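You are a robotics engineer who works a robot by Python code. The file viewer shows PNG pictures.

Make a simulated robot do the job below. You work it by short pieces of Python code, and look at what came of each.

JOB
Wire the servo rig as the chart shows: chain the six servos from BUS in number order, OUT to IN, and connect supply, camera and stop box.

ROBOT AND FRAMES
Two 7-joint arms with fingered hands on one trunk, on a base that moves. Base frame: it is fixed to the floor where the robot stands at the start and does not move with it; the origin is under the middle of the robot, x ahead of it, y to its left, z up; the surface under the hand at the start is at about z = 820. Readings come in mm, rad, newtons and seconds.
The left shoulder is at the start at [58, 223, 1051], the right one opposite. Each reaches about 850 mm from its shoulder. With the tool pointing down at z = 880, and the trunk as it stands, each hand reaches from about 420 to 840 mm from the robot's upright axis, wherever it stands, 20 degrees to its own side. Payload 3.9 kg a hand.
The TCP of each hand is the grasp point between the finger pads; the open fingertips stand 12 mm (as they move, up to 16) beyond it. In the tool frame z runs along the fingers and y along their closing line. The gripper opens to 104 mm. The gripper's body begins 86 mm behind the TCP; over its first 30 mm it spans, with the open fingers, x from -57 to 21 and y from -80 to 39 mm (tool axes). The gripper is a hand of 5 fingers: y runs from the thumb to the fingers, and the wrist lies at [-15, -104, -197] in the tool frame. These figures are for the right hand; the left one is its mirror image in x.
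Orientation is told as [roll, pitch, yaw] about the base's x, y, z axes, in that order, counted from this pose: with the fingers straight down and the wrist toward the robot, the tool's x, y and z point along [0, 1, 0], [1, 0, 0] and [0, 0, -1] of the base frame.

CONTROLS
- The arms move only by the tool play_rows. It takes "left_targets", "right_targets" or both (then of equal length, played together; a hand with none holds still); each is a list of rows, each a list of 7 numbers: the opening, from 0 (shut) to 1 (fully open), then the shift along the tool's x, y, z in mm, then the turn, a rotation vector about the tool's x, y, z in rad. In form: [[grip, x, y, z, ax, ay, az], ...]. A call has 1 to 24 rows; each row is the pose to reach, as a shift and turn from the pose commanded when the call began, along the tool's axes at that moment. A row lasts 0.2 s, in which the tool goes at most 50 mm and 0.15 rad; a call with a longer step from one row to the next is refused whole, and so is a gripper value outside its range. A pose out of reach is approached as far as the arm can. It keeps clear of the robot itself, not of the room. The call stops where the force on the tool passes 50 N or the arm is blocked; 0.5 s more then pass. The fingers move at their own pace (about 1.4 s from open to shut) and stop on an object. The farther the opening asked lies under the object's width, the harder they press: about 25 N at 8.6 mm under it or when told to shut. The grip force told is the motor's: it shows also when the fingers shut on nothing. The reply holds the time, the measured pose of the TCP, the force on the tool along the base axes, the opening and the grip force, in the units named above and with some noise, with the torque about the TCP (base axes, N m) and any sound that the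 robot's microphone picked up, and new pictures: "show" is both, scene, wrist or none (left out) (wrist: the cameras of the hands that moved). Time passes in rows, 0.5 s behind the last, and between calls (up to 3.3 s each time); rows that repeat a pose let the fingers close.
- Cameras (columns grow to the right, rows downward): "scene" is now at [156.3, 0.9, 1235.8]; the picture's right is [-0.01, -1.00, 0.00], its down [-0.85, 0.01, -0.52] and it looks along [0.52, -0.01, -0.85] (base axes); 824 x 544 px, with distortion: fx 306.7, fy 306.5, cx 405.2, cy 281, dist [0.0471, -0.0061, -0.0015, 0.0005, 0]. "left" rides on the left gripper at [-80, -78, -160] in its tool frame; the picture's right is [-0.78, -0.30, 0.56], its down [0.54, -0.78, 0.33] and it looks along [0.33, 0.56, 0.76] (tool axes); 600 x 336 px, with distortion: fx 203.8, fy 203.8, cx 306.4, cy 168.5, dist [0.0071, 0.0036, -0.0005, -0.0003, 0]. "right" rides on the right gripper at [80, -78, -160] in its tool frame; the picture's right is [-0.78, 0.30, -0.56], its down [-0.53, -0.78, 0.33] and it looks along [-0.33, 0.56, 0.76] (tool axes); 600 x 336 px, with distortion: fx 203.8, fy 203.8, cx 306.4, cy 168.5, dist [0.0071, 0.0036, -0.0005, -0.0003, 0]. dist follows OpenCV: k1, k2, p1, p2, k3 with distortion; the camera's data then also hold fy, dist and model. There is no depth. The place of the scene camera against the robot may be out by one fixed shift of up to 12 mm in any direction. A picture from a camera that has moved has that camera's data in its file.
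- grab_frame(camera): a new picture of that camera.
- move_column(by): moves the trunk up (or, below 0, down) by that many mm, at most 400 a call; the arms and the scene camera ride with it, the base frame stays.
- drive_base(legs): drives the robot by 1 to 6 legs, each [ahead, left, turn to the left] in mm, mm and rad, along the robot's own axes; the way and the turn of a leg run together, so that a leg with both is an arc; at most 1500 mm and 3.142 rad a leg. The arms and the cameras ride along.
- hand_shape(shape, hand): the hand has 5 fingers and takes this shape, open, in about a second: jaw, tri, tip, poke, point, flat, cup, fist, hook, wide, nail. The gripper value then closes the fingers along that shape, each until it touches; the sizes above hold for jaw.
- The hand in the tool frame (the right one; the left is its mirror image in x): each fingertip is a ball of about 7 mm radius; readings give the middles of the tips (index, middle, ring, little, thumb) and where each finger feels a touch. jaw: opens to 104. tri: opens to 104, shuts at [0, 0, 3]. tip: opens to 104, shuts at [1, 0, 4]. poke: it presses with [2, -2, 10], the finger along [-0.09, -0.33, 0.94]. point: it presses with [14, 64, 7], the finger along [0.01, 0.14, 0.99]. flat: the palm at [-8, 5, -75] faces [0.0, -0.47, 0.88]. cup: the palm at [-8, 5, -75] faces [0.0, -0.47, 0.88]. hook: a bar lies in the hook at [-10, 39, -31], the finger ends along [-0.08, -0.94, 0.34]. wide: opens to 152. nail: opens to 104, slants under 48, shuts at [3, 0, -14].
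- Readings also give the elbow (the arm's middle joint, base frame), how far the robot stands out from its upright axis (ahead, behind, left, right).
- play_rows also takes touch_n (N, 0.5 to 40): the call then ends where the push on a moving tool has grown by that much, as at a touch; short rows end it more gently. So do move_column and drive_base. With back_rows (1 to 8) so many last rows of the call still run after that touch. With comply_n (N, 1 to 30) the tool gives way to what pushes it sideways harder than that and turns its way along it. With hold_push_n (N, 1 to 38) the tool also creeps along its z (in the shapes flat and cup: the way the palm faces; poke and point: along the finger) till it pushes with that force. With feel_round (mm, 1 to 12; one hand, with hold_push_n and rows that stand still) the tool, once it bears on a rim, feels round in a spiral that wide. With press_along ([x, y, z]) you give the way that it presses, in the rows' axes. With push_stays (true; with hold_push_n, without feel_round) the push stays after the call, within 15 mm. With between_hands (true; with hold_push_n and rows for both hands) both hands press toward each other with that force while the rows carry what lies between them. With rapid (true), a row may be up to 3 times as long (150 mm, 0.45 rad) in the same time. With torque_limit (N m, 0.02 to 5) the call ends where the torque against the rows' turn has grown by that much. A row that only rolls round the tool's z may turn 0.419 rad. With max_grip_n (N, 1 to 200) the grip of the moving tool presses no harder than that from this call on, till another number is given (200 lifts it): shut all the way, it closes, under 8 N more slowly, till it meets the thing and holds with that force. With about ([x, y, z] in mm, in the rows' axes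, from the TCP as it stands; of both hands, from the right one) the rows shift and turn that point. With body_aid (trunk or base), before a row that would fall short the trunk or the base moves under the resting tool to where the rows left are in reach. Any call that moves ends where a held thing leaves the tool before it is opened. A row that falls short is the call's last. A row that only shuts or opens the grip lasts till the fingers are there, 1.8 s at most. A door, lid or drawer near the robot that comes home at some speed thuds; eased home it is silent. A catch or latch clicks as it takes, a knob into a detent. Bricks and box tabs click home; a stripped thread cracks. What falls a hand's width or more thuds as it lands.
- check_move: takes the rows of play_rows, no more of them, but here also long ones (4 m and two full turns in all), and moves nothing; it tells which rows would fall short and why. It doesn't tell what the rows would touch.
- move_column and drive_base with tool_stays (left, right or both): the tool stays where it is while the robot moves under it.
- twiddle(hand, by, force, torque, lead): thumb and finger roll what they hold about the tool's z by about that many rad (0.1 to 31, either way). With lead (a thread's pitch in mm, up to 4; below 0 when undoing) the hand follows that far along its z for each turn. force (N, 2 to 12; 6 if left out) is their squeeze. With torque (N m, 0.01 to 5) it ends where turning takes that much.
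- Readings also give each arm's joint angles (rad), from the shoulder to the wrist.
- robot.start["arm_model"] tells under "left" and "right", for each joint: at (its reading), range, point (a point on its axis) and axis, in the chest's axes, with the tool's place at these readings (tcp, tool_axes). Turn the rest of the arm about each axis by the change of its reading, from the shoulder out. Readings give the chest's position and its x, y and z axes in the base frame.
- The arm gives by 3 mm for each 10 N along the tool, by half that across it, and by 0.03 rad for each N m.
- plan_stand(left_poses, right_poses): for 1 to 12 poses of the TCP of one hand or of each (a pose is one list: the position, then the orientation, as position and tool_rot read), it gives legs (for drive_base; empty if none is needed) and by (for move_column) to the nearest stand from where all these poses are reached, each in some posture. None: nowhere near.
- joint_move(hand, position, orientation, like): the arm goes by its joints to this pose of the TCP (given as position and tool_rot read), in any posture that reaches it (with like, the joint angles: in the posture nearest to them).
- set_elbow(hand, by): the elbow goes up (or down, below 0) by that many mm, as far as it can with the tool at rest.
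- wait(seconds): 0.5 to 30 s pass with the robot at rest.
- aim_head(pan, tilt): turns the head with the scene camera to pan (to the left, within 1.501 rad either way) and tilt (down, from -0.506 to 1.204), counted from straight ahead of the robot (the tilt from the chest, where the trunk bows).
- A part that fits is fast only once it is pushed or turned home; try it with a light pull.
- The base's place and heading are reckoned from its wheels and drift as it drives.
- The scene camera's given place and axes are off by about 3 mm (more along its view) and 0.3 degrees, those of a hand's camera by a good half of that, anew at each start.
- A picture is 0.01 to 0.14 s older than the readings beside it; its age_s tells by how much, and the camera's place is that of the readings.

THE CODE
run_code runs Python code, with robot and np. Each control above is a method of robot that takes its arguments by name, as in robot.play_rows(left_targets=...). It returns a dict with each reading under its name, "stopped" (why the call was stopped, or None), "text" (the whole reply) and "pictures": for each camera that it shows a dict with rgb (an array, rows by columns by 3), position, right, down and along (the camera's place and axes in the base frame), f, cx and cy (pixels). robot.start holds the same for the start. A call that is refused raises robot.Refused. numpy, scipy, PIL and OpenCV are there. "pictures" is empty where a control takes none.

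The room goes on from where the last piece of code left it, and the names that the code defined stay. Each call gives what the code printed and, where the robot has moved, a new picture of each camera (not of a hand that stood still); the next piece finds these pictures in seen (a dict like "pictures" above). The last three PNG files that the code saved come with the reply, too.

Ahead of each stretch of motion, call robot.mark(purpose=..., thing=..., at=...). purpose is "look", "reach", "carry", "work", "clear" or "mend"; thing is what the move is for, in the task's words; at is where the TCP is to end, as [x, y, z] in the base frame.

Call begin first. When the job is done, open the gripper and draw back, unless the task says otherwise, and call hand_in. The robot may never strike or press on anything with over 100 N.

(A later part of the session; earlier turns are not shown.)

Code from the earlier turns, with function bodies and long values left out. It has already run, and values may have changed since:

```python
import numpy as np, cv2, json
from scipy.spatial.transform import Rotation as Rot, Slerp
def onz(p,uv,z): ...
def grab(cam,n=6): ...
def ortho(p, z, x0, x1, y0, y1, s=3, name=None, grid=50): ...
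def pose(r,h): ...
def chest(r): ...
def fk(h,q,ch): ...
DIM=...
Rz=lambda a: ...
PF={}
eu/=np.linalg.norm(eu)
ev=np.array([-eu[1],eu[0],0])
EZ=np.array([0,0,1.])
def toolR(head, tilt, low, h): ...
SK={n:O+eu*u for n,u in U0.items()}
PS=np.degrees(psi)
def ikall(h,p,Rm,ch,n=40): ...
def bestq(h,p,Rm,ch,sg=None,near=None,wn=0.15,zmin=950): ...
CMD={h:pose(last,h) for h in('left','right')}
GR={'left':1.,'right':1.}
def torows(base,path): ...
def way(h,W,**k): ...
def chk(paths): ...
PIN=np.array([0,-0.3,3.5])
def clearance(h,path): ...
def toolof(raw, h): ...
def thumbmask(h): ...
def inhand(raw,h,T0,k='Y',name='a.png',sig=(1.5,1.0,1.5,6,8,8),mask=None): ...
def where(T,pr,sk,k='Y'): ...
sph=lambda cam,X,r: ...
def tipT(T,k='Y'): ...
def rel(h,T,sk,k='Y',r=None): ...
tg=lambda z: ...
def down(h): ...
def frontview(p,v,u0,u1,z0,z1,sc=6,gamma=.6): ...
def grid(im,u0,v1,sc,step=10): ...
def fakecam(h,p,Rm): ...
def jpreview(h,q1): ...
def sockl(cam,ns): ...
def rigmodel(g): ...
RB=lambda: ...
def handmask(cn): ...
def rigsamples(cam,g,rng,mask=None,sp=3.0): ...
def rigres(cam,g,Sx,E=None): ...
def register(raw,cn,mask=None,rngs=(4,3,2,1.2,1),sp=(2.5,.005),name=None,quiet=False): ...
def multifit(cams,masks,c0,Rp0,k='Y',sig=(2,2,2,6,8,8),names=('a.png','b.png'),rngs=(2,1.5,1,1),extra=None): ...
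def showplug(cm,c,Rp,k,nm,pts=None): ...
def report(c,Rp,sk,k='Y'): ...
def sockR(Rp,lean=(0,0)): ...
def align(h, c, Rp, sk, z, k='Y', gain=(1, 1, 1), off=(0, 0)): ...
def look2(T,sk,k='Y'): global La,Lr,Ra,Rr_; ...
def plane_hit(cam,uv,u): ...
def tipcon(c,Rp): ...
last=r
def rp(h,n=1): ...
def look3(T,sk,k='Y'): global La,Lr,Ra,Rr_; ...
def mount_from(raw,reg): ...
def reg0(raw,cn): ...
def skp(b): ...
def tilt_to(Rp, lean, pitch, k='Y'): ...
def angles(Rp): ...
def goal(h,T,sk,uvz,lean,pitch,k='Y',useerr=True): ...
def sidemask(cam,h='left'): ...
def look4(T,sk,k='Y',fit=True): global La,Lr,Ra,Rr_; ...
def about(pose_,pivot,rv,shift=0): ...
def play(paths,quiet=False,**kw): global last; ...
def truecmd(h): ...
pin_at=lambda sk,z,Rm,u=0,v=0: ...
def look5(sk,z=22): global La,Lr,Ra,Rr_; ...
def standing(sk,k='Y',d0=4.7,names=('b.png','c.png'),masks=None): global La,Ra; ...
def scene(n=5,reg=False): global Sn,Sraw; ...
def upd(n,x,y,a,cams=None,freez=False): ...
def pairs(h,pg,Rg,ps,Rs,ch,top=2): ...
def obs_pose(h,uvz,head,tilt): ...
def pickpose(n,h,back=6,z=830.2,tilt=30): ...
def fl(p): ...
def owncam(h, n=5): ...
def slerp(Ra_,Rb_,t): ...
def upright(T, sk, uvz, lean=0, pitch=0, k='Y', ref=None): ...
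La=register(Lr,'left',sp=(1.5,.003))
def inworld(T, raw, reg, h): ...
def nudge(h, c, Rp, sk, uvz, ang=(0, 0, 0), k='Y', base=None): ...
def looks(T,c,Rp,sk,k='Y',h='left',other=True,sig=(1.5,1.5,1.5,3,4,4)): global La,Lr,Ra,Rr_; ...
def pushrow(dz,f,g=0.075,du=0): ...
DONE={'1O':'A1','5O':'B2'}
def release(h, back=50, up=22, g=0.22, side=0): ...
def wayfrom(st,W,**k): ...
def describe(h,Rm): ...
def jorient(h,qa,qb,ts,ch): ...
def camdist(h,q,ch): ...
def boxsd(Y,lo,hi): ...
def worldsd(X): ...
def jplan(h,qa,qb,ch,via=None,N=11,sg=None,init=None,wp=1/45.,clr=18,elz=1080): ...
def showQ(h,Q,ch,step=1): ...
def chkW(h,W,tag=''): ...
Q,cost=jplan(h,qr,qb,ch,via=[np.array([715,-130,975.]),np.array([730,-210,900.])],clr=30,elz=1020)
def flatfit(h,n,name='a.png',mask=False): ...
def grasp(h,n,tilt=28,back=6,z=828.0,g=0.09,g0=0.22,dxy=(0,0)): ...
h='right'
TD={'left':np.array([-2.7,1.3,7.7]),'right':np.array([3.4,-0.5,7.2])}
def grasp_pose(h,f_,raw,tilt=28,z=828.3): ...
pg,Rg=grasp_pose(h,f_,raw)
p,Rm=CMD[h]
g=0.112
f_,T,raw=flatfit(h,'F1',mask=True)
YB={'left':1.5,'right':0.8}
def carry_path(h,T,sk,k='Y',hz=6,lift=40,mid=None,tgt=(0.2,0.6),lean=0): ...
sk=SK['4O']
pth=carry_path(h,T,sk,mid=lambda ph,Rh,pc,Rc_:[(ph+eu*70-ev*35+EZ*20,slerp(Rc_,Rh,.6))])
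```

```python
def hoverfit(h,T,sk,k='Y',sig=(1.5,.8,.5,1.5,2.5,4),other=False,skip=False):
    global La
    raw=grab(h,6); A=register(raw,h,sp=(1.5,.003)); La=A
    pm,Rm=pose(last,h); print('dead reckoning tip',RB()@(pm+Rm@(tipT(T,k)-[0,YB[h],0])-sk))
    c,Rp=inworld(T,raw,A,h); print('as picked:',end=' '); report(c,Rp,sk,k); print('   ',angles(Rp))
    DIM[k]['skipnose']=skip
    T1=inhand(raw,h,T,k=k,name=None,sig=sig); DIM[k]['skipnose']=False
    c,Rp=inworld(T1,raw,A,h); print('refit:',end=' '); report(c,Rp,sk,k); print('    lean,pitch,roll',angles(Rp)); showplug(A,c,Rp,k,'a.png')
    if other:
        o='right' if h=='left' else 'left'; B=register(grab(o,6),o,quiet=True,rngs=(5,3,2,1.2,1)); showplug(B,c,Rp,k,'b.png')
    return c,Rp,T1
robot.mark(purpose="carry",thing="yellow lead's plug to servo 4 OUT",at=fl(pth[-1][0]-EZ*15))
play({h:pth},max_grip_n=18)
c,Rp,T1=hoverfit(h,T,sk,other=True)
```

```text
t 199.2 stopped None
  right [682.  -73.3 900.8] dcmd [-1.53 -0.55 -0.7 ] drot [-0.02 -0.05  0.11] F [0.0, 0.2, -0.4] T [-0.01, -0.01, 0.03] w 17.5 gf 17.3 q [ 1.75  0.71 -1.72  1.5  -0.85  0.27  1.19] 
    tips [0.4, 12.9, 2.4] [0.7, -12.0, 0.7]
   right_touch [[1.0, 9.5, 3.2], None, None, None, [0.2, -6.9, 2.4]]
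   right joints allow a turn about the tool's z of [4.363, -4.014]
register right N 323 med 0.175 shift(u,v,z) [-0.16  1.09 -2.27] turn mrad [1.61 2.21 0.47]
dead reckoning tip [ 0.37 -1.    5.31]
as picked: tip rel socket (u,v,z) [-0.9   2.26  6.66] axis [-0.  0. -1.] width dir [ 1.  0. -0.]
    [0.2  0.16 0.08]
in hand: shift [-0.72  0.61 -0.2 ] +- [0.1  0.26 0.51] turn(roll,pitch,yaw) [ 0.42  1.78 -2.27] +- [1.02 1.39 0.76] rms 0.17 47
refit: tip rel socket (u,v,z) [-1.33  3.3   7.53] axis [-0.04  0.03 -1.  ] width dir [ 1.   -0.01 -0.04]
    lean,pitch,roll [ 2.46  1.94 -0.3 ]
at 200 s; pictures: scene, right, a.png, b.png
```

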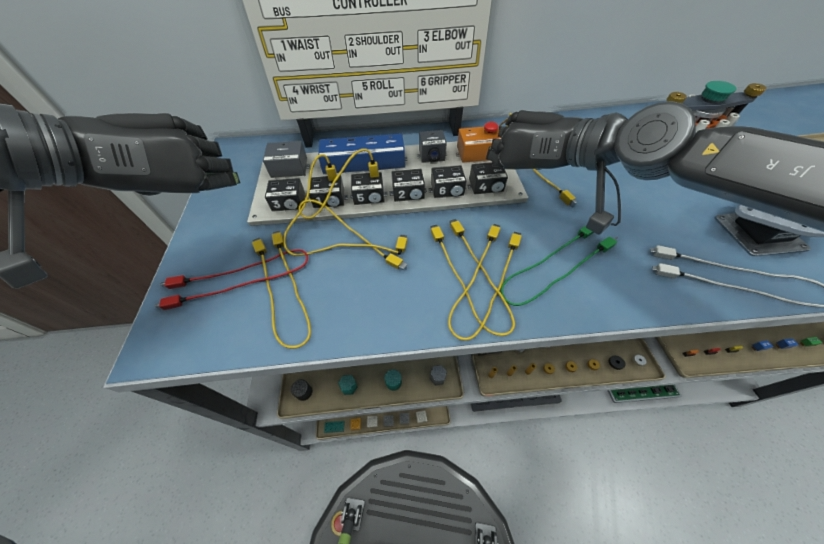

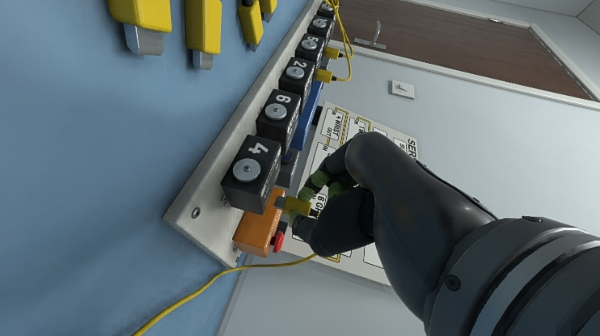

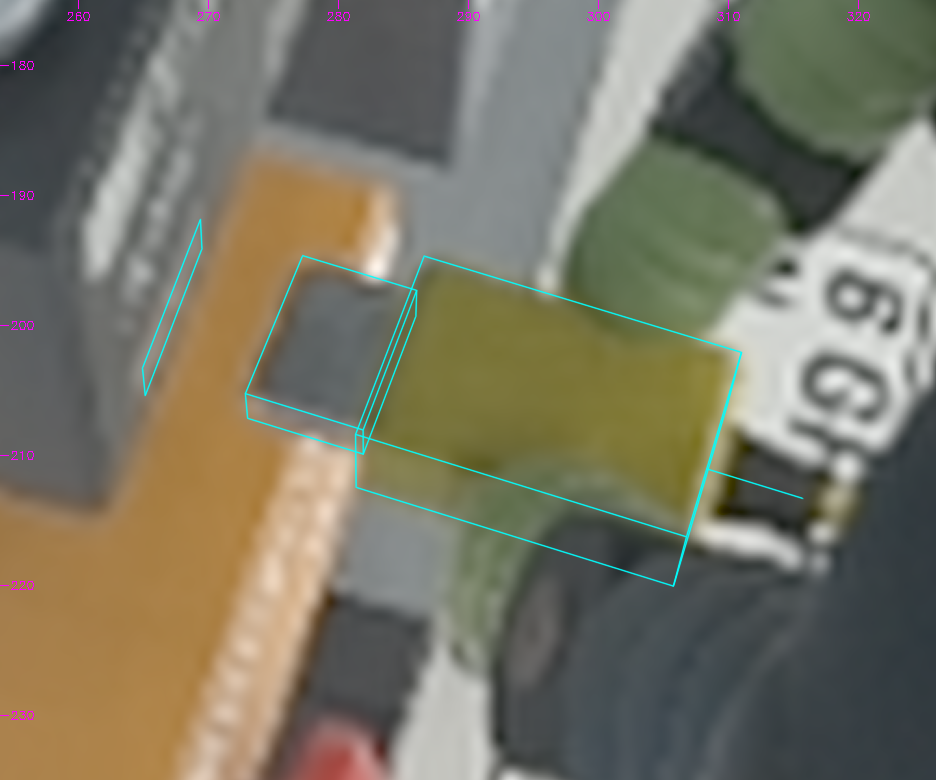

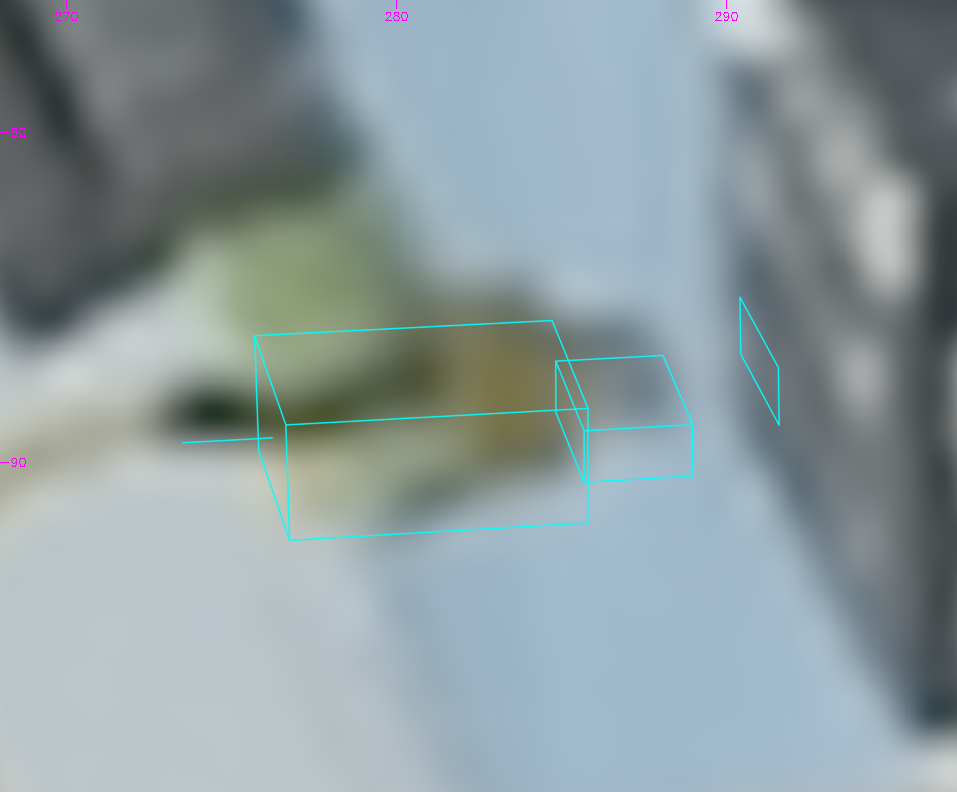

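```python
def fuse(c,Rp,cam,sk,v,k='Y'):
    # slide the estimate along the camera's sight line until the tip has this v
    tip=c+Rp[:,0]*(DIM[k]['L']/2+DIM[k]['nl']); d=tip-cam['position']; s_=(v-(tip-sk)@ev)/(d@ev); c=c+d*s_; report(c,Rp,sk,k); return c
def enter(h,c,Rp,sk,k='Y',tgt=(0.1,0.5),ang=(0,0,0),depth=6.5,tn=4):
    global zin
    tip=c+Rp[:,0]*(DIM[k]['L']/2+DIM[k]['nl']); z0=(tip-sk)[2]; zb=pose(last,h)[0].copy()
    a1=nudge(h,c,Rp,sk,(*tgt,max(min(z0-1,3),2)),ang,k); a2=nudge(h,c,Rp,sk,(*tgt,-depth),ang,k); g=GR[h]
    pth=[(a1[0],a1[1],g)]+[(a1[0]+(a2[0]-a1[0])*t,a2[1],g) for t in np.linspace(0,1,7)[1:]]
    play({h:pth},touch_n=tn); mv=RB()@(pose(last,h)[0]-zb); zin=z0+mv[2]; print('moved',mv,'-> tip z about',round(zin,1))
cf=fuse(c,Rp,La,sk,-0.6)
robot.mark(purpose="work",thing="yellow lead's plug into servo 4 OUT",at=fl(pose(last,h)[0]-EZ*16))
enter(h,cf,Rp,sk,ang=(-2.2,0,0))
c,Rp,T2=hoverfit(h,T1,sk,skip=True,other=True)
```

```text
tip rel socket (u,v,z) [ 0.34 -0.6   8.08] axis [-0.04  0.03 -1.  ] width dir [ 1.   -0.01 -0.04]
t 202.0 stopped stopped in row 7 (right hand): the force on the tool changed by as much as was asked; the commanded pose now lies on the row's line, as far along as the tool got
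  right [682.8 -70.8 890.3] dcmd [0. 0. 0.] drot [0. 0. 0.] F [-0.5, 1.4, 2.0] T [0.04, 0.01, 0.01] w 18.4 gf 17.1 q [ 1.76  0.69 -1.76  1.5  -0.88  0.24  1.2 ] 
    tips [2.7, 13.4, 2.9] [-0.9, -12.0, 1.3]
   right_touch [[2.2, 8.8, 2.7], None, None, None, [-0.1, -6.8, 1.0]]
   right joints allow a turn about the tool's z of [4.189, -3.84]
   stopped in row 7 (right hand) the force on the tool changed by as much as was asked; the commanded pose now lies on the row's line, as far along as the tool got
moved [ -2.23   1.38 -10.5 ] -> tip z about -2.4
register right N 297 med 0.16799999999999998 shift(u,v,z) [ 0.06  3.5  -2.02] turn mrad [0.91 0.84 1.84]
dead reckoning tip [-1.37  1.57 -4.34]
as picked: tip rel socket (u,v,z) [-3.39  4.7  -3.26] axis [-0.01  0.04 -1.  ] width dir [ 1.   -0.   -0.01]
    [ 0.5   2.23 -0.2 ]
in hand: shift [-1.22 -0.23  0.1 ] +- [0.15 0.37 0.47] turn(roll,pitch,yaw) [-2.79 -0.6   4.55] +- [1.56 2.29 1.37] rms 0.36 31
refit: tip rel socket (u,v,z) [-1.61  4.28 -2.1 ] axis [ 0.07  0.03 -1.  ] width dir [1.   0.04 0.07]
    lean,pitch,roll [-4.06  1.72  2.43]
at 202 s; pictures: scene, right, a.png, b.png
```

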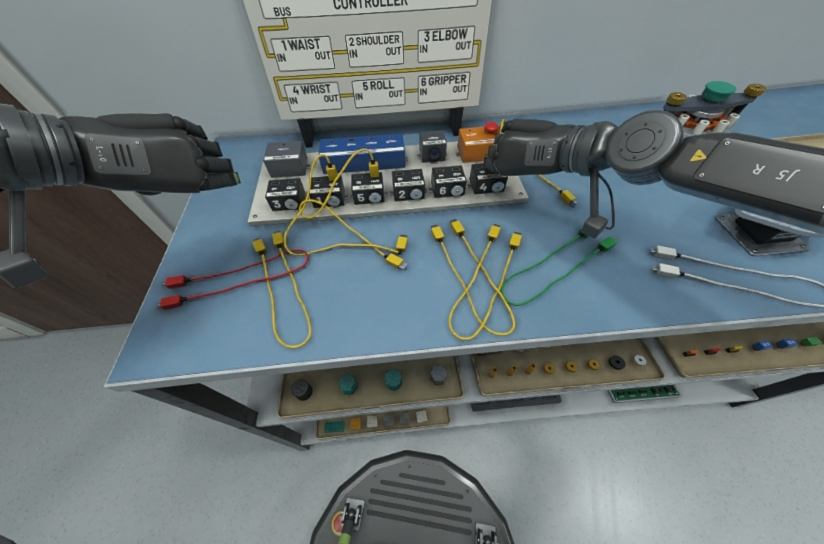

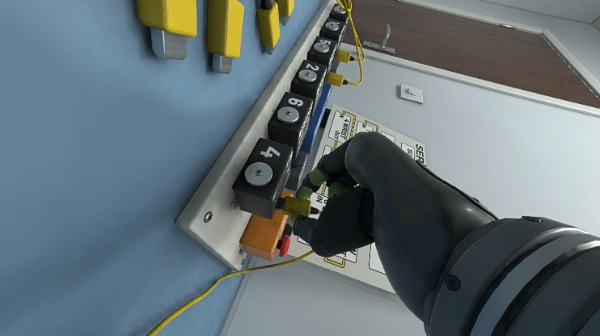

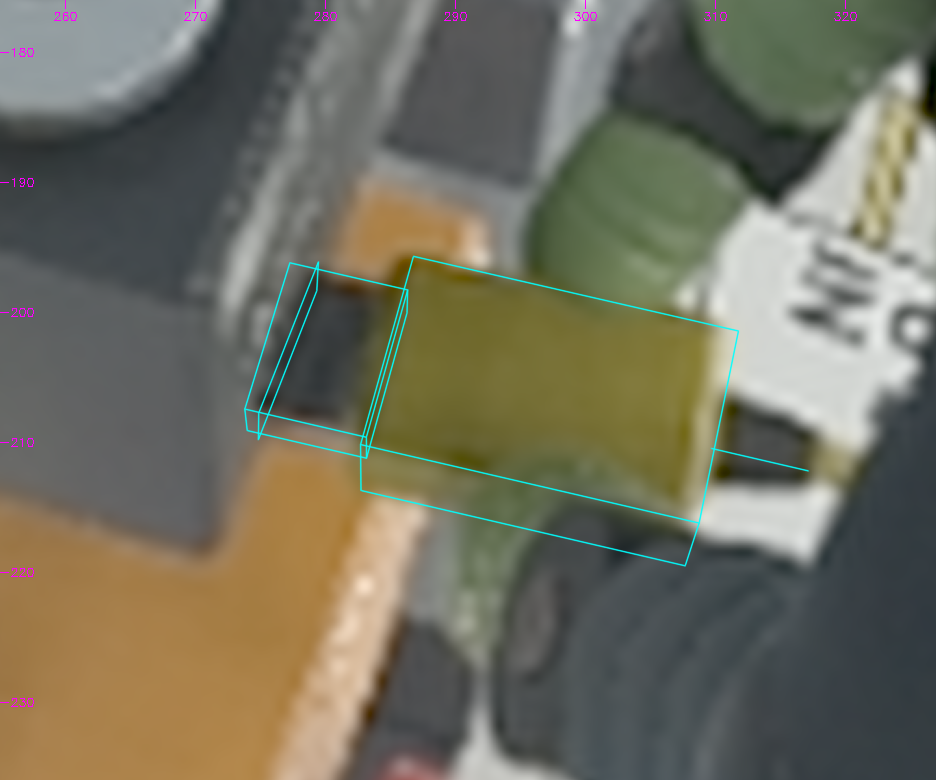

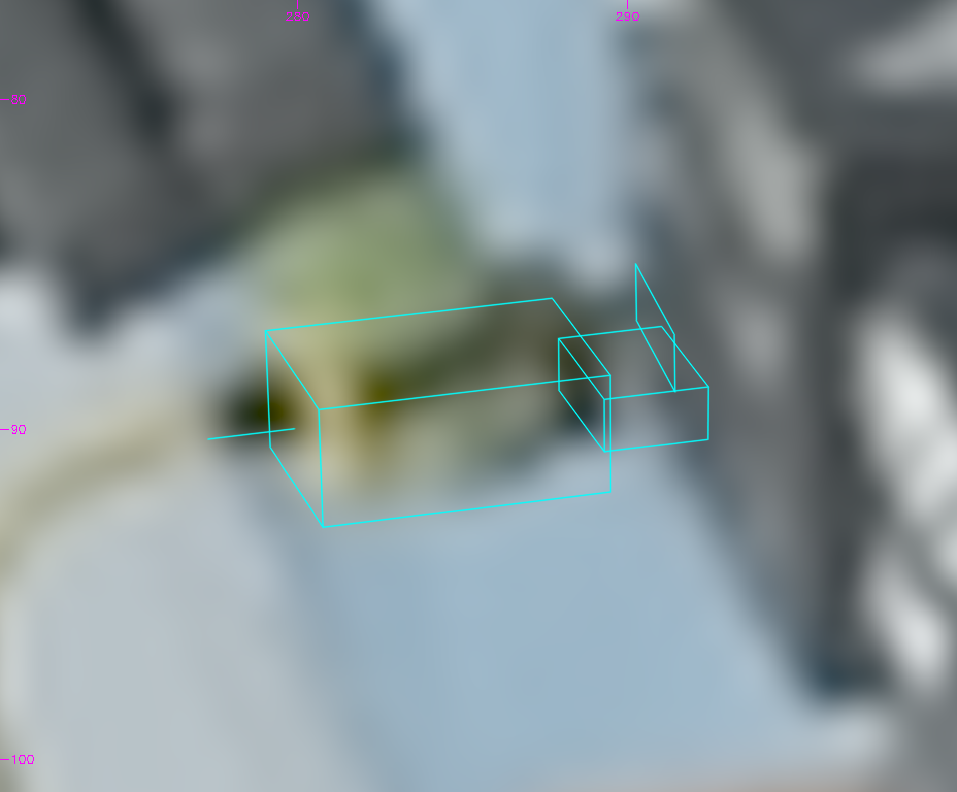

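```python
def push(h,dz=14,du=0,dv=1.5,roll=7,roll0=0,dv0=0,n=6,hold=1,g=None,**kw):
    CMD[h]=(truecmd(h),CMD[h][1]); base=(CMD[h][0].copy(),CMD[h][1].copy()); pv=base[0]+base[1]@PIN; s_=1 if h=='right' else -1; rows=[]
    for t in np.linspace(0,1,n+1)[1:]:
        f=max(0,(dz*t-2)/(dz-2)); e=min(1,t*n/1.5)
        p,Rm=about(base,pv,ev*s_*np.radians(roll*f+roll0*e),-EZ*dz*t+ev*(dv*f+dv0*e)+eu*du*e); rows.append((p,Rm,GR[h] if g is None else g))
    return play({h:rows+[rows[-1]]*hold},**kw)
push(h,dz=13.5,du=2.0,dv=1.0,dv0=-0.7,roll=6,roll0=2.5)
c,Rp,T3=hoverfit(h,T2,sk,skip=True,other=False,sig=(2.5,1,.5,1.5,2.5,6))
```

```text
t 203.5 stopped None
  right [681.7 -74.1 882.4] dcmd [-1.87 -0.54  6.65] drot [-0.09 -0.19  0.2 ] F [-2.9, -0.7, 9.8] T [0.01, -0.01, 0.05] w 19.2 gf 17.6 q [ 1.55  0.71 -1.52  1.46 -0.77  0.31  1.03] 
    tips [0.7, 12.4, 2.1] [-0.9, -12.0, 1.3]
   right_touch [[1.0, 9.0, 1.9], None, None, None, [-1.5, -7.2, 0.6]]
   right joints allow a turn about the tool's z of [2.618, -3.84]
register right N 253 med 0.196 shift(u,v,z) [ 0.92  2.63 -0.73] turn mrad [0.36 3.28 1.17]
dead reckoning tip [ -0.52  -0.66 -10.95]
as picked: tip rel socket (u,v,z) [-0.17  3.53 -9.52] axis [-0.07  0.03 -1.  ] width dir [ 1.    0.04 -0.07]
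    [4.27 1.81 2.49]
in hand: shift [-1.67  0.19  0.68] +- [0.17 0.38 0.87] turn(roll,pitch,yaw) [-0.16  0.55 -5.4 ] +- [1.25 2.24 1.04] rms 0.38 28
refit: tip rel socket (u,v,z) [-2.13  2.93 -7.47] axis [-0.17  0.04 -0.98] width dir [ 0.98  0.05 -0.17]
    lean,pitch,roll [9.7  2.14 2.86]
at 203 s; pictures: scene, right, a.png
```

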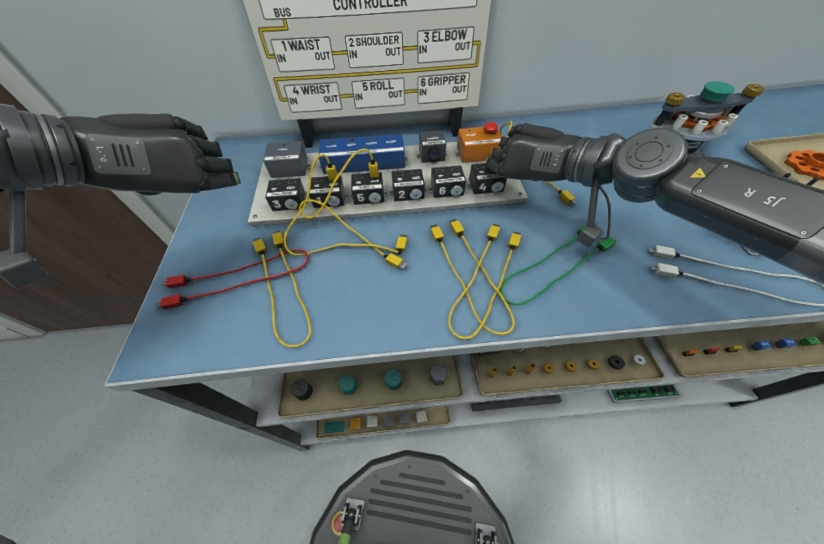

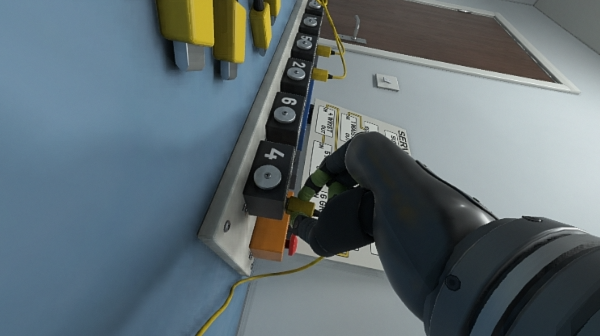

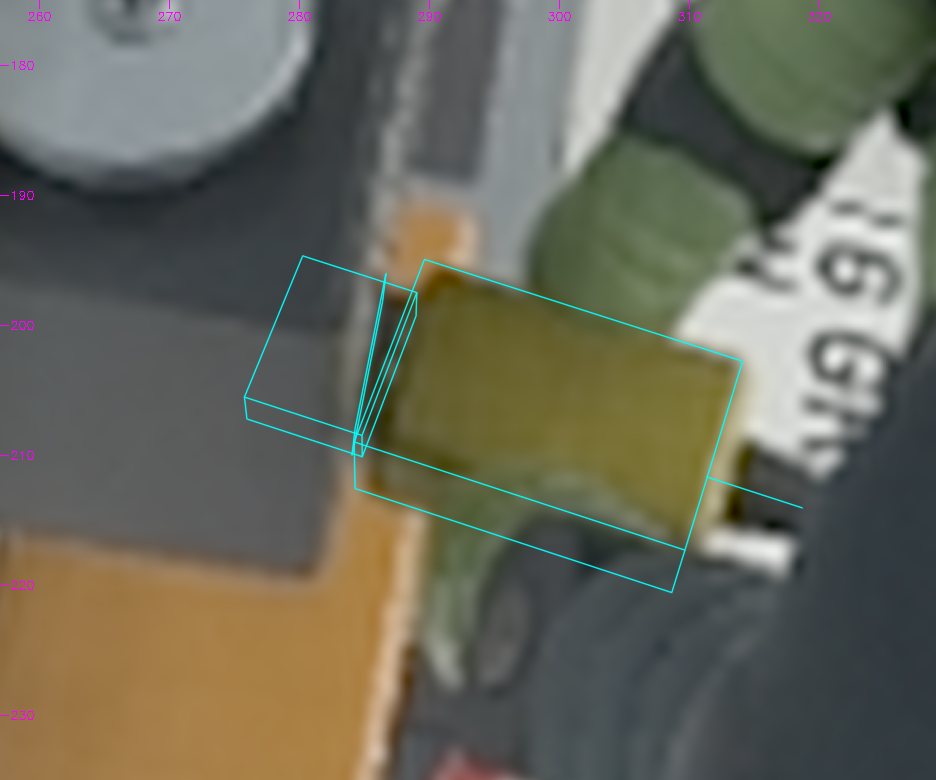

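```python
def upright_push(h,du,droll,dz=0,dv=0,n=3,hold=1):
    base=(CMD[h][0].copy(),CMD[h][1].copy()); pv=base[0]+base[1]@PIN; rows=[]
    for t in np.linspace(0,1,n+1)[1:]:
        p,Rm=about(base,pv,ev*np.radians(droll*t),-EZ*dz*t*t+ev*dv*t+eu*du*t); rows.append((p,Rm,GR[h]))
    return play({h:rows+[rows[-1]]*hold})
upright_push(h,-3.0,-6,dz=2,dv=0.7,n=4)
c,Rp,T3=hoverfit(h,T3,sk,skip=True,other=False,sig=(2.5,1,.5,1.5,2.5,6))
```

```text
t 204.9 stopped None
  right [682.1 -71.1 879.3] dcmd [-1.38 -0.79  5.56] drot [-0.23 -0.41  0.38] F [-3.1, -1.7, 9.6] T [-0.06, 0.01, 0.0] w 19.2 gf 18.9 q [ 1.67  0.7  -1.67  1.48 -0.84  0.26  1.12] 
    tips [0.7, 12.4, 2.1] [-0.9, -12.0, 1.3]
   right_touch [[0.2, 9.2, 2.0], None, None, None, [0.2, -6.8, 2.2]]
   right joints allow a turn about the tool's z of [3.316, -3.84]
   heard snap
register right N 246 med 0.182 shift(u,v,z) [-0.33  2.9  -2.27] turn mrad [3.46 3.96 2.14]
dead reckoning tip [ -2.68  -0.07 -12.35]
as picked: tip rel socket (u,v,z) [ -2.47   3.77 -10.2 ] axis [-0.06  0.04 -1.  ] width dir [ 1.    0.05 -0.06]
    [3.57 2.5  3.05]
in hand: shift [-0.91  0.02 -0.01] +- [0.13 0.22 0.46] turn(roll,pitch,yaw) [-0.39 -0.14  1.38] +- [1.41 2.07 0.91] rms 0.16 26
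refit: tip rel socket (u,v,z) [-1.84  3.71 -9.35] axis [-0.04  0.04 -1.  ] width dir [ 1.    0.06 -0.04]
    lean,pitch,roll [2.19 2.44 3.38]
at 205 s; pictures: scene, right, a.png
```

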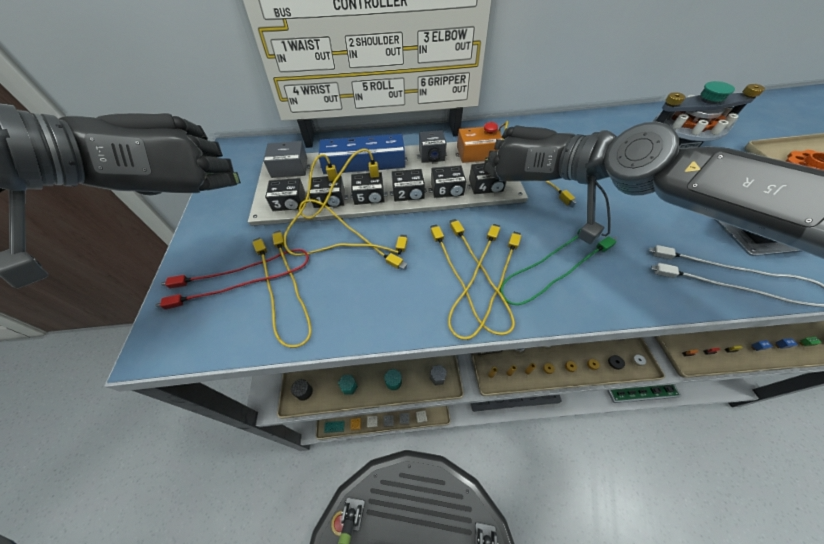

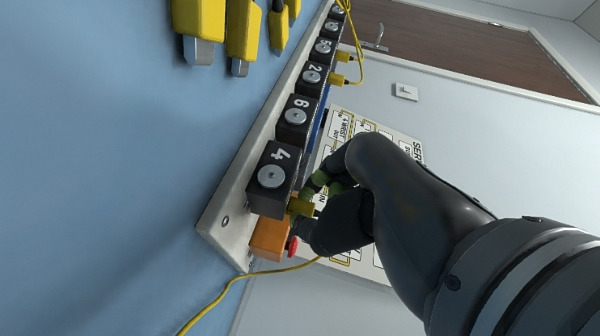

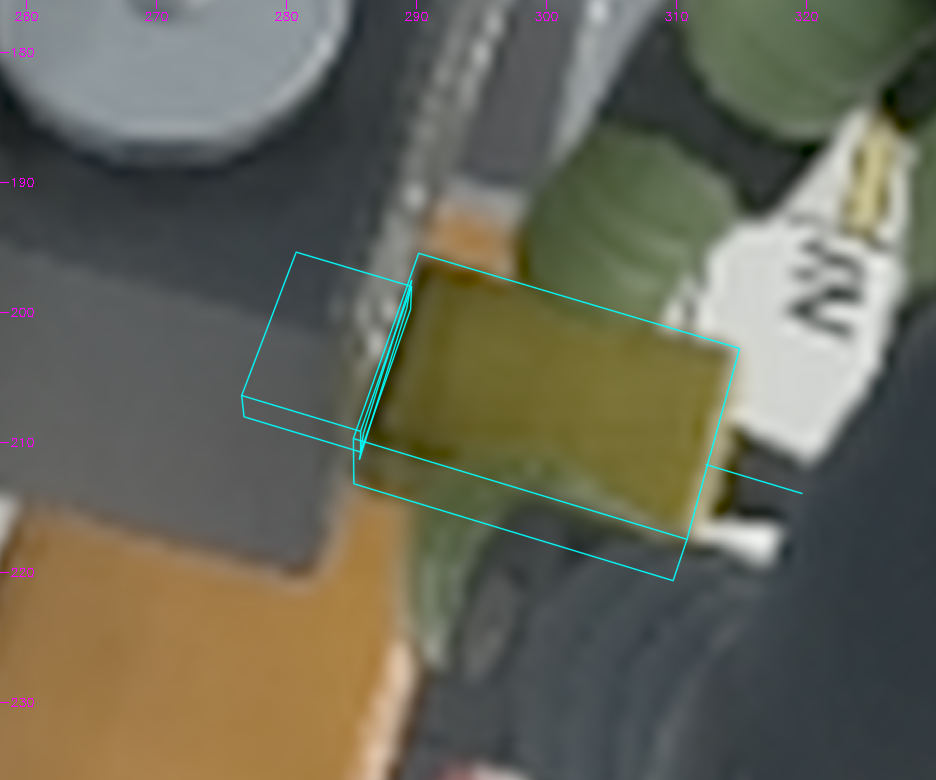

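```python
DONE['4O']='F1'
Sn=scene(8); ortho(Sn,826,560,860,-380,-60,4,'a.png')
print(onz(Sn,[568,198],826))
```

```text
[[ 657.52 -211.47  826.  ]]
at 205 s; pictures: a.png
```

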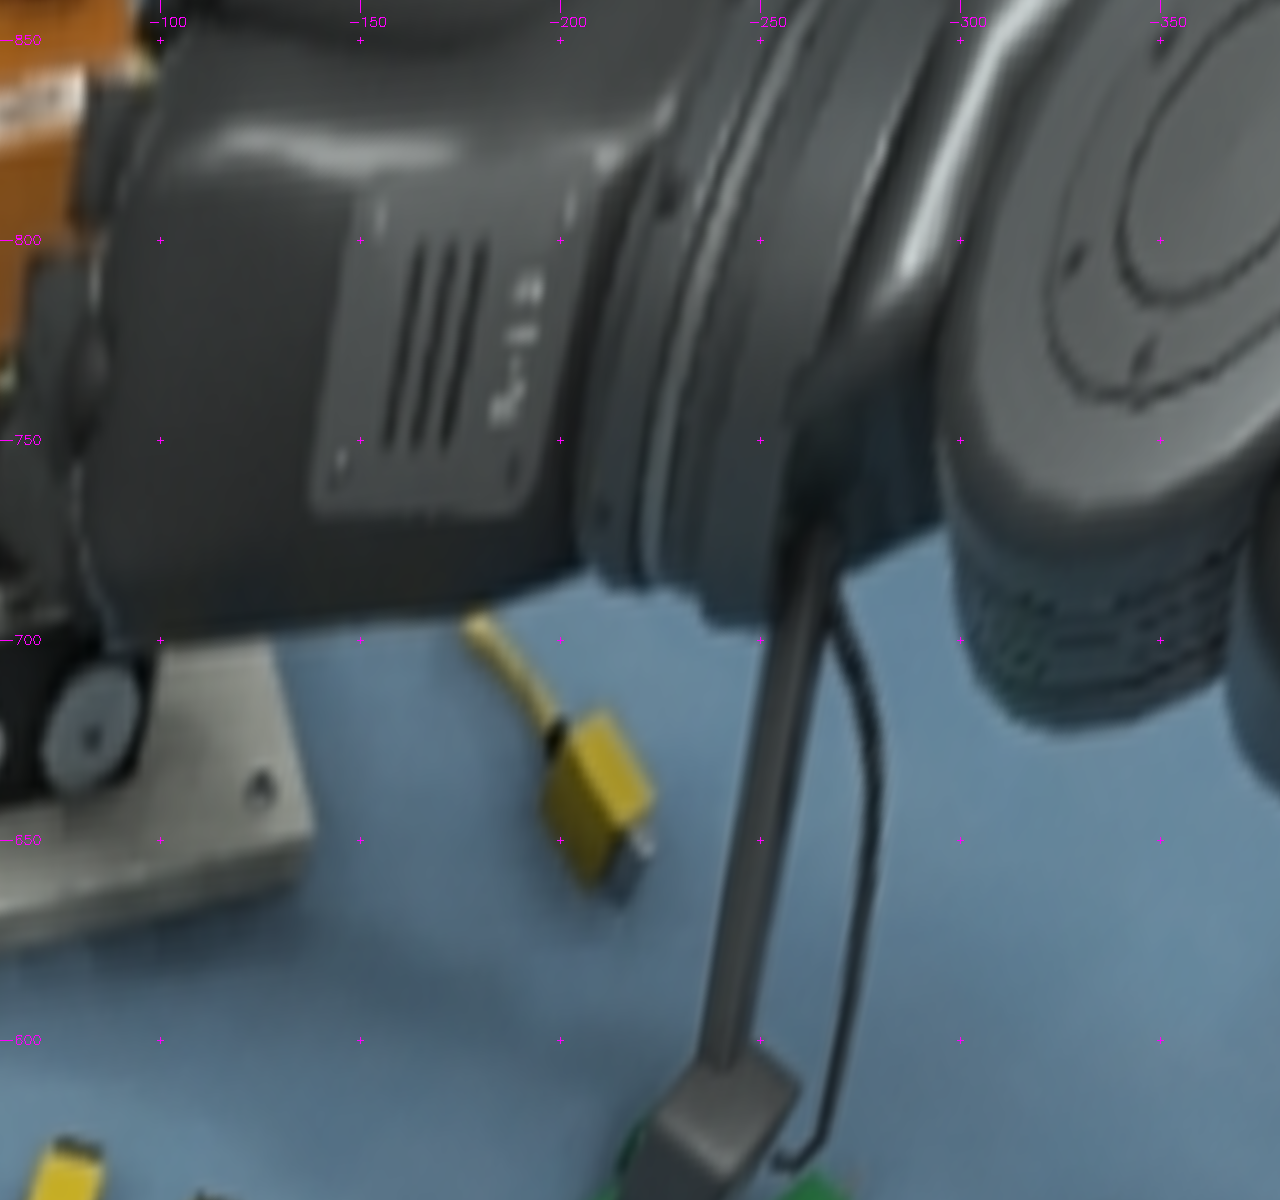

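```python
h='left'; ch=chest(last); ql=np.array(last['left_joint angles'])
Rs_=[fk(h,q,ch)[1] for q in Q] if False else None
def rollfam(head,tiltp=28,n=8):
    # orientations from the insertion pose to a pick pose, rolling the forearm
    Ra_=toolR(PS,62,'index','left'); Rb_=toolR(head,tiltp,'little','left'); mid=toolR(-25+head/3,75,'index','left'); mid=mid@Rot.from_rotvec([0,0,-np.radians(max(20,80+head*.5))]).as_matrix()
    return [slerp(Ra_,mid,t) for t in np.linspace(0,1,n//2+1)[1:]]+[slerp(mid,Rb_,t) for t in np.linspace(0,1,n//2+1)[1:]]
for (x_,y_,hd) in((507,81,1),(507,131,1),(507,181,1),(507,231,1),(607,81,1),(507,81,-15),(507,81,-30),(430,281,1)):
    Rg=toolR(hd,28,'little',h); pg=np.array([x_,y_,832.]); Rs=rollfam(hd)
    r_=robot.check_move(left_targets=torows(CMD[h],[(pg+EZ*90*(1-i/7),Rm,.2) for i,Rm in enumerate(Rs)]))
    S_=[s for s in ikall(h,pg,Rg,ch,80) if s[0][5]<0 and s[0][1]<1.75]; s0=min(S_,key=lambda s:abs(s[2][2]-1080))
    print((x_,y_,hd),s0[0],s0[2].round(),r_['text'].split('\n')[0][:150])
```

```text
(507, 81, 1) [ 1.86  0.19 -1.85  1.78  1.22 -1.97 -2.99] [ 382.  266. 1080.] left hand would fall short: row 8 (row 8: the arm would meet the robot's body; short by 8.0 mm and 0.349 rad; another posture of the arm reaches the l
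(507, 131, 1) [ 1.97  0.31 -1.98  1.9   1.26 -1.85 -2.98] [ 370.  304. 1112.] left hand would fall short: row 8 (row 8: the arm would meet the robot's body; short by 5.0 mm and 0.209 rad; the last pose is in reach with the trunk
(507, 181, 1) [ 2.07  0.42 -2.11  1.99  1.25 -1.74 -3.  ] [ 352.  340. 1137.] left hand would fall short: row 8 (row 8: the arm would meet the robot's body; short by 2.0 mm and 0.07 rad; the last pose is in reach with the trunk 
(507, 231, 1) [ 2.26  0.45 -2.37  2.05  1.28 -1.52 -3.  ] [ 327.  352. 1185.] every row is in reach
(607, 81, 1) [ 1.87  0.11 -1.92  1.38  1.17 -1.79  3.  ] [ 384.  240. 1084.] every row is in reach
(507, 81, -15) [ 2.35 -0.   -2.37  1.95  1.44 -1.31 -2.99] [ 336.  208. 1222.] left hand would fall short: row 8 (row 8: the arm would meet the robot's body; short by 3.0 mm and 0.105 rad; another posture of the arm reaches the l
(507, 81, -30) [ 1.85  0.41 -1.85  2.07  0.89 -1.76  2.88] [ 365.  337. 1076.] every row is in reach
(430, 281, 1) [ 2.1   0.81 -2.18  2.37  1.07 -1.82 -3.  ] [ 285.  449. 1121.] left hand would fall short: row 6, 7, 8 (row 6: joint 4 at its end (1 is at the shoulder); short by 5.0 mm and 0.244 rad; another posture of the arm r
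at 205 s; pictures: scene
```

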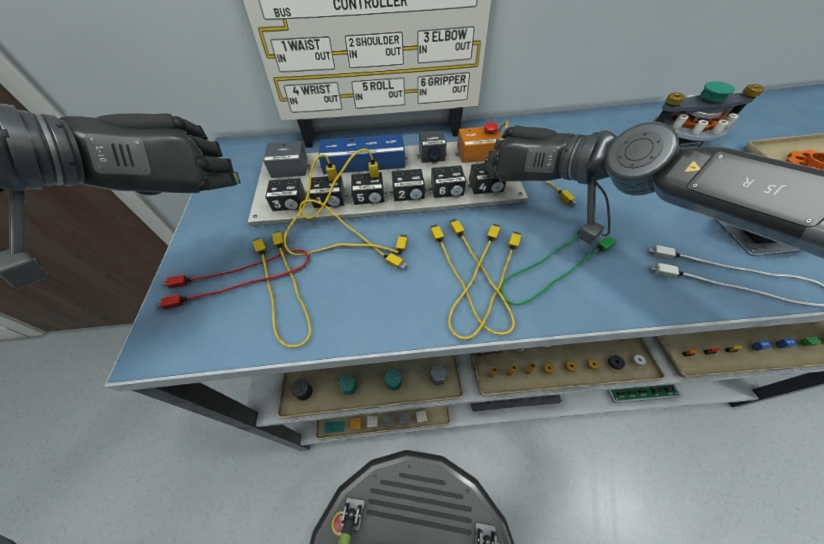

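```python
print(robot.start['chest position'],robot.start['chest axes'],chest(last),last['trunk travel left (down, up)'])
PF['F2']=np.array([650,-200,826,-150.]); PF['C1']=np.array([470,325,826,33.]); PF['C2']=np.array([490,299,826,30.])
def chest_at(bx,by,th,dz=0,dbow=0):
    c,C=chest(last); c=c-[2.9,-3.3,0]; B=Rz(np.radians(th)); return B@(c+[0,0,dz])+[bx,by,0],B@Rot.from_rotvec([0,np.radians(dbow),0]).as_matrix()@C
def score(h,p,Rm,ch,sg=-1):
    best=-1
    for q,m,el in ikall(h,p,Rm,ch,24):
        if q[5]*sg<0 and abs(q[5])>.1: continue
        if el[2]<950 or el[2]>ch[0][2]+90 or q[1]>1.9: continue
        best=max(best,min(m,1.8-abs(q[5]),(q[3]-.3),.5))
    return best
h='left'; Ri_l=toolR(PS,62,'index',h)
TG={n:pickpose(n,h,tilt=28,z=828) for n in['A2','B1','C1','C2','D1','D2','E1','E2','F2','G1','G2']}
TG.update({n:(pin_at(SK[n],26,Ri_l,v=-3),Ri_l) for n in['3I','3O','1I','2I','6I','4I','BUS','cS','stop']})
print(list(TG))
for dz in(0,100):
    for bx,by,th in((0,-220,0),(0,-320,0),(50,-320,0),(0,-250,-15),(0,-350,-15),(-20,-420,0),(50,-400,0)):
        ch_=chest_at(bx,by,th,dz,-5*dz/100); print(dz,(bx,by,th),' '.join('%5.2f'%score(h,*TG[n],ch_) for n in TG))
```

```text
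[17.7, 1.7, 1057.6] [[0.986, -0.0002, -0.1668], [0.0, 1.0, -0.0013], [0.1668, 0.0013, 0.986]] (array([  19.5,    1.2, 1053.9]), array([[ 0.99,  0.  ,  0.17],
       [-0.  ,  1.  ,  0.  ],
       [-0.17, -0.  ,  0.99]])) [-171.0, 220.0]
['A2', 'B1', 'C1', 'C2', 'D1', 'D2', 'E1', 'E2', 'F2', 'G1', 'G2', '3I', '3O', '1I', '2I', '6I', '4I', 'BUS', 'cS', 'stop']
0 (0, -220, 0) -0.05  0.50  0.07  0.05 -0.02 -0.02  0.06 -0.16 -1.00  0.37  0.33  0.50  0.50  0.50  0.50  0.50  0.50  0.50  0.50  0.50
0 (0, -320, 0)  0.18  0.50  0.38  0.31 -1.00 -1.00  0.17  0.06 -1.00  0.43  0.37  0.50  0.50  0.50  0.50  0.50  0.50  0.36  0.50  0.50
0 (50, -320, 0)  0.14  0.50  0.29  0.26 -0.06 -0.06  0.08 -0.04  0.48  0.31  0.25  0.50  0.50  0.16  0.50  0.50  0.50  0.50  0.50  0.50
0 (0, -250, -15) -0.01  0.50  0.41  0.34 -0.01 -0.13 -0.04 -1.00  0.50  0.24  0.18  0.14  0.12  0.50  0.50  0.50  0.50  0.50  0.50  0.50
0 (0, -350, -15)  0.27  0.50  0.50  0.50 -1.00 -0.02  0.21  0.06  0.44  0.32  0.24  0.16  0.36  0.50  0.50  0.50  0.50  0.45  0.50  0.50
0 (-20, -420, 0)  0.38  0.47  0.50  0.50  0.06 -0.04  0.42  0.30 -1.00  0.50  0.48 -1.00 -1.00 -1.00  0.50  0.50  0.50 -1.00 -1.00  0.37
0 (50, -400, 0)  0.34  0.50  0.50  0.46 -0.19 -1.00  0.26  0.15  0.41  0.32  0.23 -1.00  0.35  0.50  0.50  0.50  0.50  0.10  0.50  0.50
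100 (0, -220, 0) -0.04  0.50  0.09  0.06  0.20  0.17  0.06  0.02 -1.00  0.39  0.33  0.50  0.50  0.50  0.50  0.50  0.50  0.50  0.50  0.50
100 (0, -320, 0)  0.19  0.50  0.39  0.33  0.07  0.09  0.19  0.08 -1.00  0.46  0.39  0.36  0.47  0.50  0.50  0.50  0.50  0.13  0.49  0.50
100 (50, -320, 0)  0.14  0.50  0.38  0.31  0.18  0.19  0.12  0.01  0.33  0.34  0.26  0.43  0.50  0.50  0.50  0.50  0.50  0.50  0.50  0.50
100 (0, -250, -15)  0.02  0.50  0.45  0.43  0.13  0.15 -0.01  0.09  0.42  0.29  0.22  0.50  0.50  0.50  0.50  0.50  0.50  0.50  0.50  0.50
100 (0, -350, -15)  0.22  0.29  0.50  0.50  0.07  0.15  0.21  0.07  0.34  0.40  0.34  0.18  0.34  0.49  0.50  0.50  0.50  0.26  0.50  0.50
100 (-20, -420, 0)  0.43  0.50  0.50  0.50  0.08  0.01  0.40  0.27 -1.00  0.50  0.50 -1.00 -1.00 -1.00  0.50  0.50  0.50 -1.00 -1.00  0.14
100 (50, -400, 0)  0.35  0.50  0.50  0.47  0.02  0.09  0.26  0.15  0.18  0.44  0.35 -1.00 -1.00  0.39  0.50  0.50  0.50 -1.00  0.44  0.50
at 205 s; pictures: none, as the robot has not moved
```

```python
def score(h,p,Rm,ch,sg=-1,full=False):
    best=(-1,None)
    for q,m,el in ikall(h,p,Rm,ch,36):
        if q[5]*sg<0 and abs(q[5])>.1: continue
        if el[2]<940 or el[2]>ch[0][2]+100 or q[1]>1.9 or (sg<0 and q[6]>2.2): continue
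        s_=min(m,1.8-abs(q[5]),(q[3]-.3),.5)
        if s_>best[0]: best=(s_,q)
    return best if full else best[0]
TG.update({n:(pin_at(SK[n],26,Ri_l,v=-3),Ri_l) for n in['2O','5I']})
NS=['A2','C2','E1','E2','F2','G1','G2','3I','1I','BUS','stop']; print(NS); out=[]
for dz in(0,60):
  for th in(0,-12):
    for bx in(-10,30):
      for by in(-320,-370,-420):
        ch_=chest_at(bx,by,th,dz,-5*dz/100); s_=[score(h,*TG[n],ch_) for n in NS]; print(dz,(bx,by,th),' '.join('%5.2f'%v for v in s_))
```

```text
['A2', 'C2', 'E1', 'E2', 'F2', 'G1', 'G2', '3I', '1I', 'BUS', 'stop']
0 (-10, -320, 0) -1.00  0.32 -1.00 -1.00 -1.00  0.21 -1.00  0.50  0.50  0.26  0.50
0 (-10, -370, 0) -1.00  0.41 -1.00 -1.00 -1.00  0.29  0.21 -1.00  0.50 -1.00  0.50
0 (-10, -420, 0)  0.12  0.50  0.08 -1.00 -1.00  0.44  0.37 -1.00 -1.00 -1.00  0.47
0 (30, -320, 0) -1.00  0.31 -1.00 -1.00  0.30 -1.00 -1.00  0.50  0.50  0.50  0.50
0 (30, -370, 0) -1.00  0.44 -1.00 -1.00  0.22  0.15 -1.00  0.27  0.50  0.23  0.50
0 (30, -420, 0)  0.09  0.50 -1.00 -1.00 -1.00  0.32  0.24 -1.00  0.41 -1.00  0.50
0 (-10, -320, -12) -1.00  0.50 -1.00 -1.00  0.35 -1.00 -1.00  0.50  0.50  0.50  0.50
0 (-10, -370, -12)  0.10  0.50 -1.00 -1.00  0.27  0.22  0.09 -1.00  0.32  0.10  0.50
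0 (-10, -420, -12)  0.28  0.50  0.08 -1.00 -1.00  0.36  0.26 -1.00  0.27 -1.00  0.50
0 (30, -320, -12) -1.00  0.50 -1.00 -1.00  0.50 -1.00 -1.00  0.50  0.50  0.50  0.50
0 (30, -370, -12)  0.10  0.50 -1.00 -1.00  0.49  0.11 -1.00  0.36  0.50  0.48  0.50
0 (30, -420, -12)  0.30  0.50 -1.00 -1.00  0.42  0.22  0.12 -1.00  0.24 -1.00  0.50
60 (-10, -320, 0) -1.00  0.33 -1.00 -1.00 -1.00  0.28  0.16  0.42  0.50  0.14  0.50
60 (-10, -370, 0)  0.08  0.44 -1.00 -1.00 -1.00  0.36  0.29 -1.00  0.50 -1.00  0.50
60 (-10, -420, 0)  0.19  0.50  0.16 -1.00 -1.00  0.50  0.39 -1.00 -1.00 -1.00  0.39
60 (30, -320, 0) -1.00  0.31 -1.00 -1.00  0.17  0.15 -1.00  0.50  0.50  0.50  0.50
60 (30, -370, 0)  0.07  0.44 -1.00 -1.00 -1.00  0.24  0.16  0.14  0.50  0.10  0.50
60 (30, -420, 0)  0.19  0.50  0.10 -1.00 -1.00  0.40  0.28 -1.00  0.31 -1.00  0.50
60 (-10, -320, -12)  0.07  0.50 -1.00 -1.00  0.25  0.17  0.08  0.45  0.50  0.47  0.50
60 (-10, -370, -12)  0.27  0.50 -1.00 -1.00  0.13  0.28  0.19 -1.00  0.50 -1.00  0.50
60 (-10, -420, -12)  0.35  0.50  0.14 -1.00 -1.00  0.41  0.32 -1.00  0.14 -1.00  0.50
60 (30, -320, -12)  0.05  0.50 -1.00 -1.00  0.50  0.08 -1.00  0.44  0.50  0.50  0.50
60 (30, -370, -12)  0.28  0.50 -1.00 -1.00  0.50  0.18  0.08  0.26  0.50  0.41  0.50
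60 (30, -420, -12)  0.36  0.50  0.11 -1.00  0.45  0.27  0.19 -1.00  0.36 -1.00  0.50
at 205 s; pictures: none, as the robot has not moved
```

```python
NS=['A2','B1','C2','D1','D2','E1','E2','F2','G1','G2','3I','1I','2I','2O','6I','5I','BUS','stop']; print(NS)
for dz,(bx,by,th) in((0,(30,-370,0)),(0,(10,-370,-12)),(60,(10,-370,-12)),(60,(20,-400,-12)),(60,(0,-380,-20)),(120,(20,-370,-12))):
    ch_=chest_at(bx,by,th,dz,-5*dz/100); s_=[score(h,*TG[n],ch_,sg=1) for n in NS]; print(dz,(bx,by,th),' '.join('%5.2f'%v for v in s_))
ch_=chest_at(10,-370,-12,60,-3)
for n in NS:
    b=bestq(h,*TG[n],ch_,sg=1,near=np.array([1.9,1,-1.8,1.6,-1,.8,0]),wn=.08,zmin=1000); print(n,b)
```

```text
['A2', 'B1', 'C2', 'D1', 'D2', 'E1', 'E2', 'F2', 'G1', 'G2', '3I', '1I', '2I', '2O', '6I', '5I', 'BUS', 'stop']
0 (30, -370, 0)  0.30  0.50  0.44  0.15  0.07  0.29  0.26  0.22  0.41  0.33  0.27  0.50  0.50  0.50  0.50  0.50  0.23  0.50
0 (10, -370, -12)  0.30  0.50  0.50  0.01  0.04  0.24  0.15  0.49  0.31  0.23  0.24  0.50  0.50  0.50  0.50  0.50  0.33  0.50
60 (10, -370, -12)  0.35  0.50  0.50  0.12  0.14  0.29  0.19  0.41  0.29  0.28  0.10  0.50  0.50  0.50  0.50  0.50  0.23  0.50
60 (20, -400, -12)  0.36  0.50  0.50  0.12  0.13  0.29  0.21  0.45  0.24  0.22 -1.00  0.50  0.50  0.50  0.50  0.50 -1.00  0.50
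60 (0, -380, -20)  0.34  0.50  0.50  0.20  0.11  0.26  0.21  0.50  0.23  0.20 -1.00  0.50  0.50  0.50  0.50  0.50  0.10  0.50
120 (20, -370, -12)  0.22  0.50  0.50  0.16  0.15  0.21  0.23  0.35  0.15  0.14 -1.00  0.50  0.50  0.50  0.50  0.50  0.10  0.50
A2 (array([ 1.36,  1.63, -1.66,  2.16, -2.56,  1.48, -0.43]), np.float64(0.30173456188450176), array([ 181.42,  160.27, 1107.75]))
B1 (array([ 1.58,  1.73, -1.85,  1.41, -0.62,  1.03,  2.29]), np.float64(0.7124036001299112), array([ 146.76,  165.86, 1108.07]))
C2 (array([ 0.47,  1.72, -0.88,  1.59, -2.26,  1.25, -0.42]), np.float64(0.6048352470724541), array([ 179.89,  158.45, 1147.  ]))
D1 (array([ 1.98,  1.14, -2.31,  1.96, -2.12,  1.72,  0.1 ]), np.float64(0.2598106329113925), array([ 316.6 ,   94.3 , 1139.54]))
D2 (array([ 1.96,  0.98, -2.31,  1.85, -1.98,  1.72,  0.2 ]), np.float64(0.2598106329113925), array([ 354.49,   56.82, 1150.05]))
E1 (array([ 1.91,  1.22, -2.24,  2.2 , -2.52,  1.51, -0.31]), np.float64(0.3139508810155127), array([ 298.19,  109.27, 1125.06]))
E2 (array([ 1.89,  1.09, -2.24,  2.24, -2.45,  1.62, -0.14]), np.float64(0.27210566675417613), array([ 331.54,   82.41, 1131.13]))
F2 (array([ 1.61,  0.71, -1.92,  0.71, -0.47,  1.26,  2.18]), np.float64(0.649526582278481), array([ 407.15,  -19.91, 1082.75]))
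G1 (array([ 1.91,  0.92, -2.24,  2.15, -2.57,  1.28, -0.44]), np.float64(0.29038985497000214), array([ 368.86,   40.93, 1142.85]))
G2 (array([ 1.89,  0.86, -2.24,  2.23, -2.58,  1.36, -0.36]), np.float64(0.27997788176229976), array([ 380.63,   24.79, 1143.61]))
3I (array([ 1.19,  1.44, -1.72,  0.4 ,  0.26,  1.29,  0.1 ]), np.float64(0.3630608598341948), array([ 230.49,  143.84, 1077.7 ]))
1I (array([ 1.59,  1.65, -1.92,  1.  ,  0.05,  0.88,  0.14]), np.float64(0.649526582278481), array([ 171.28,  162.25, 1104.12]))
2I (array([ 1.69,  1.68, -1.92,  1.53, -0.16,  0.37,  0.33]), np.float64(0.649526582278481), array([ 164.61,  163.4 , 1103.3 ]))
2O (array([ 1.69,  1.65, -1.92,  1.6 , -0.2 ,  0.28,  0.39]), np.float64(0.649526582278481), array([ 172.99,  161.92, 1103.26]))
6I (array([ 1.69,  1.59, -1.92,  1.68, -0.34,  0.15,  0.55]), np.float64(0.649526582278481), array([ 190.77,  158.03, 1103.25]))
5I (array([ 1.67,  1.7 , -1.92,  1.32, -0.07,  0.61,  0.23]), np.float64(0.649526582278481), array([ 156.34,  164.64, 1103.82]))
BUS (array([ 1.36,  1.24, -1.53,  0.53, -0.13,  0.95,  0.3 ]), np.float64(0.4926774356129616), array([ 290.73,  111.86, 1070.51]))
stop (array([ 1.64,  1.18, -1.85,  1.25, -0.33,  0.19,  0.66]), np.float64(0.7144792405063289), array([ 311.75,   99.55, 1097.93]))
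at 205 s; pictures: none, as the robot has not moved
```

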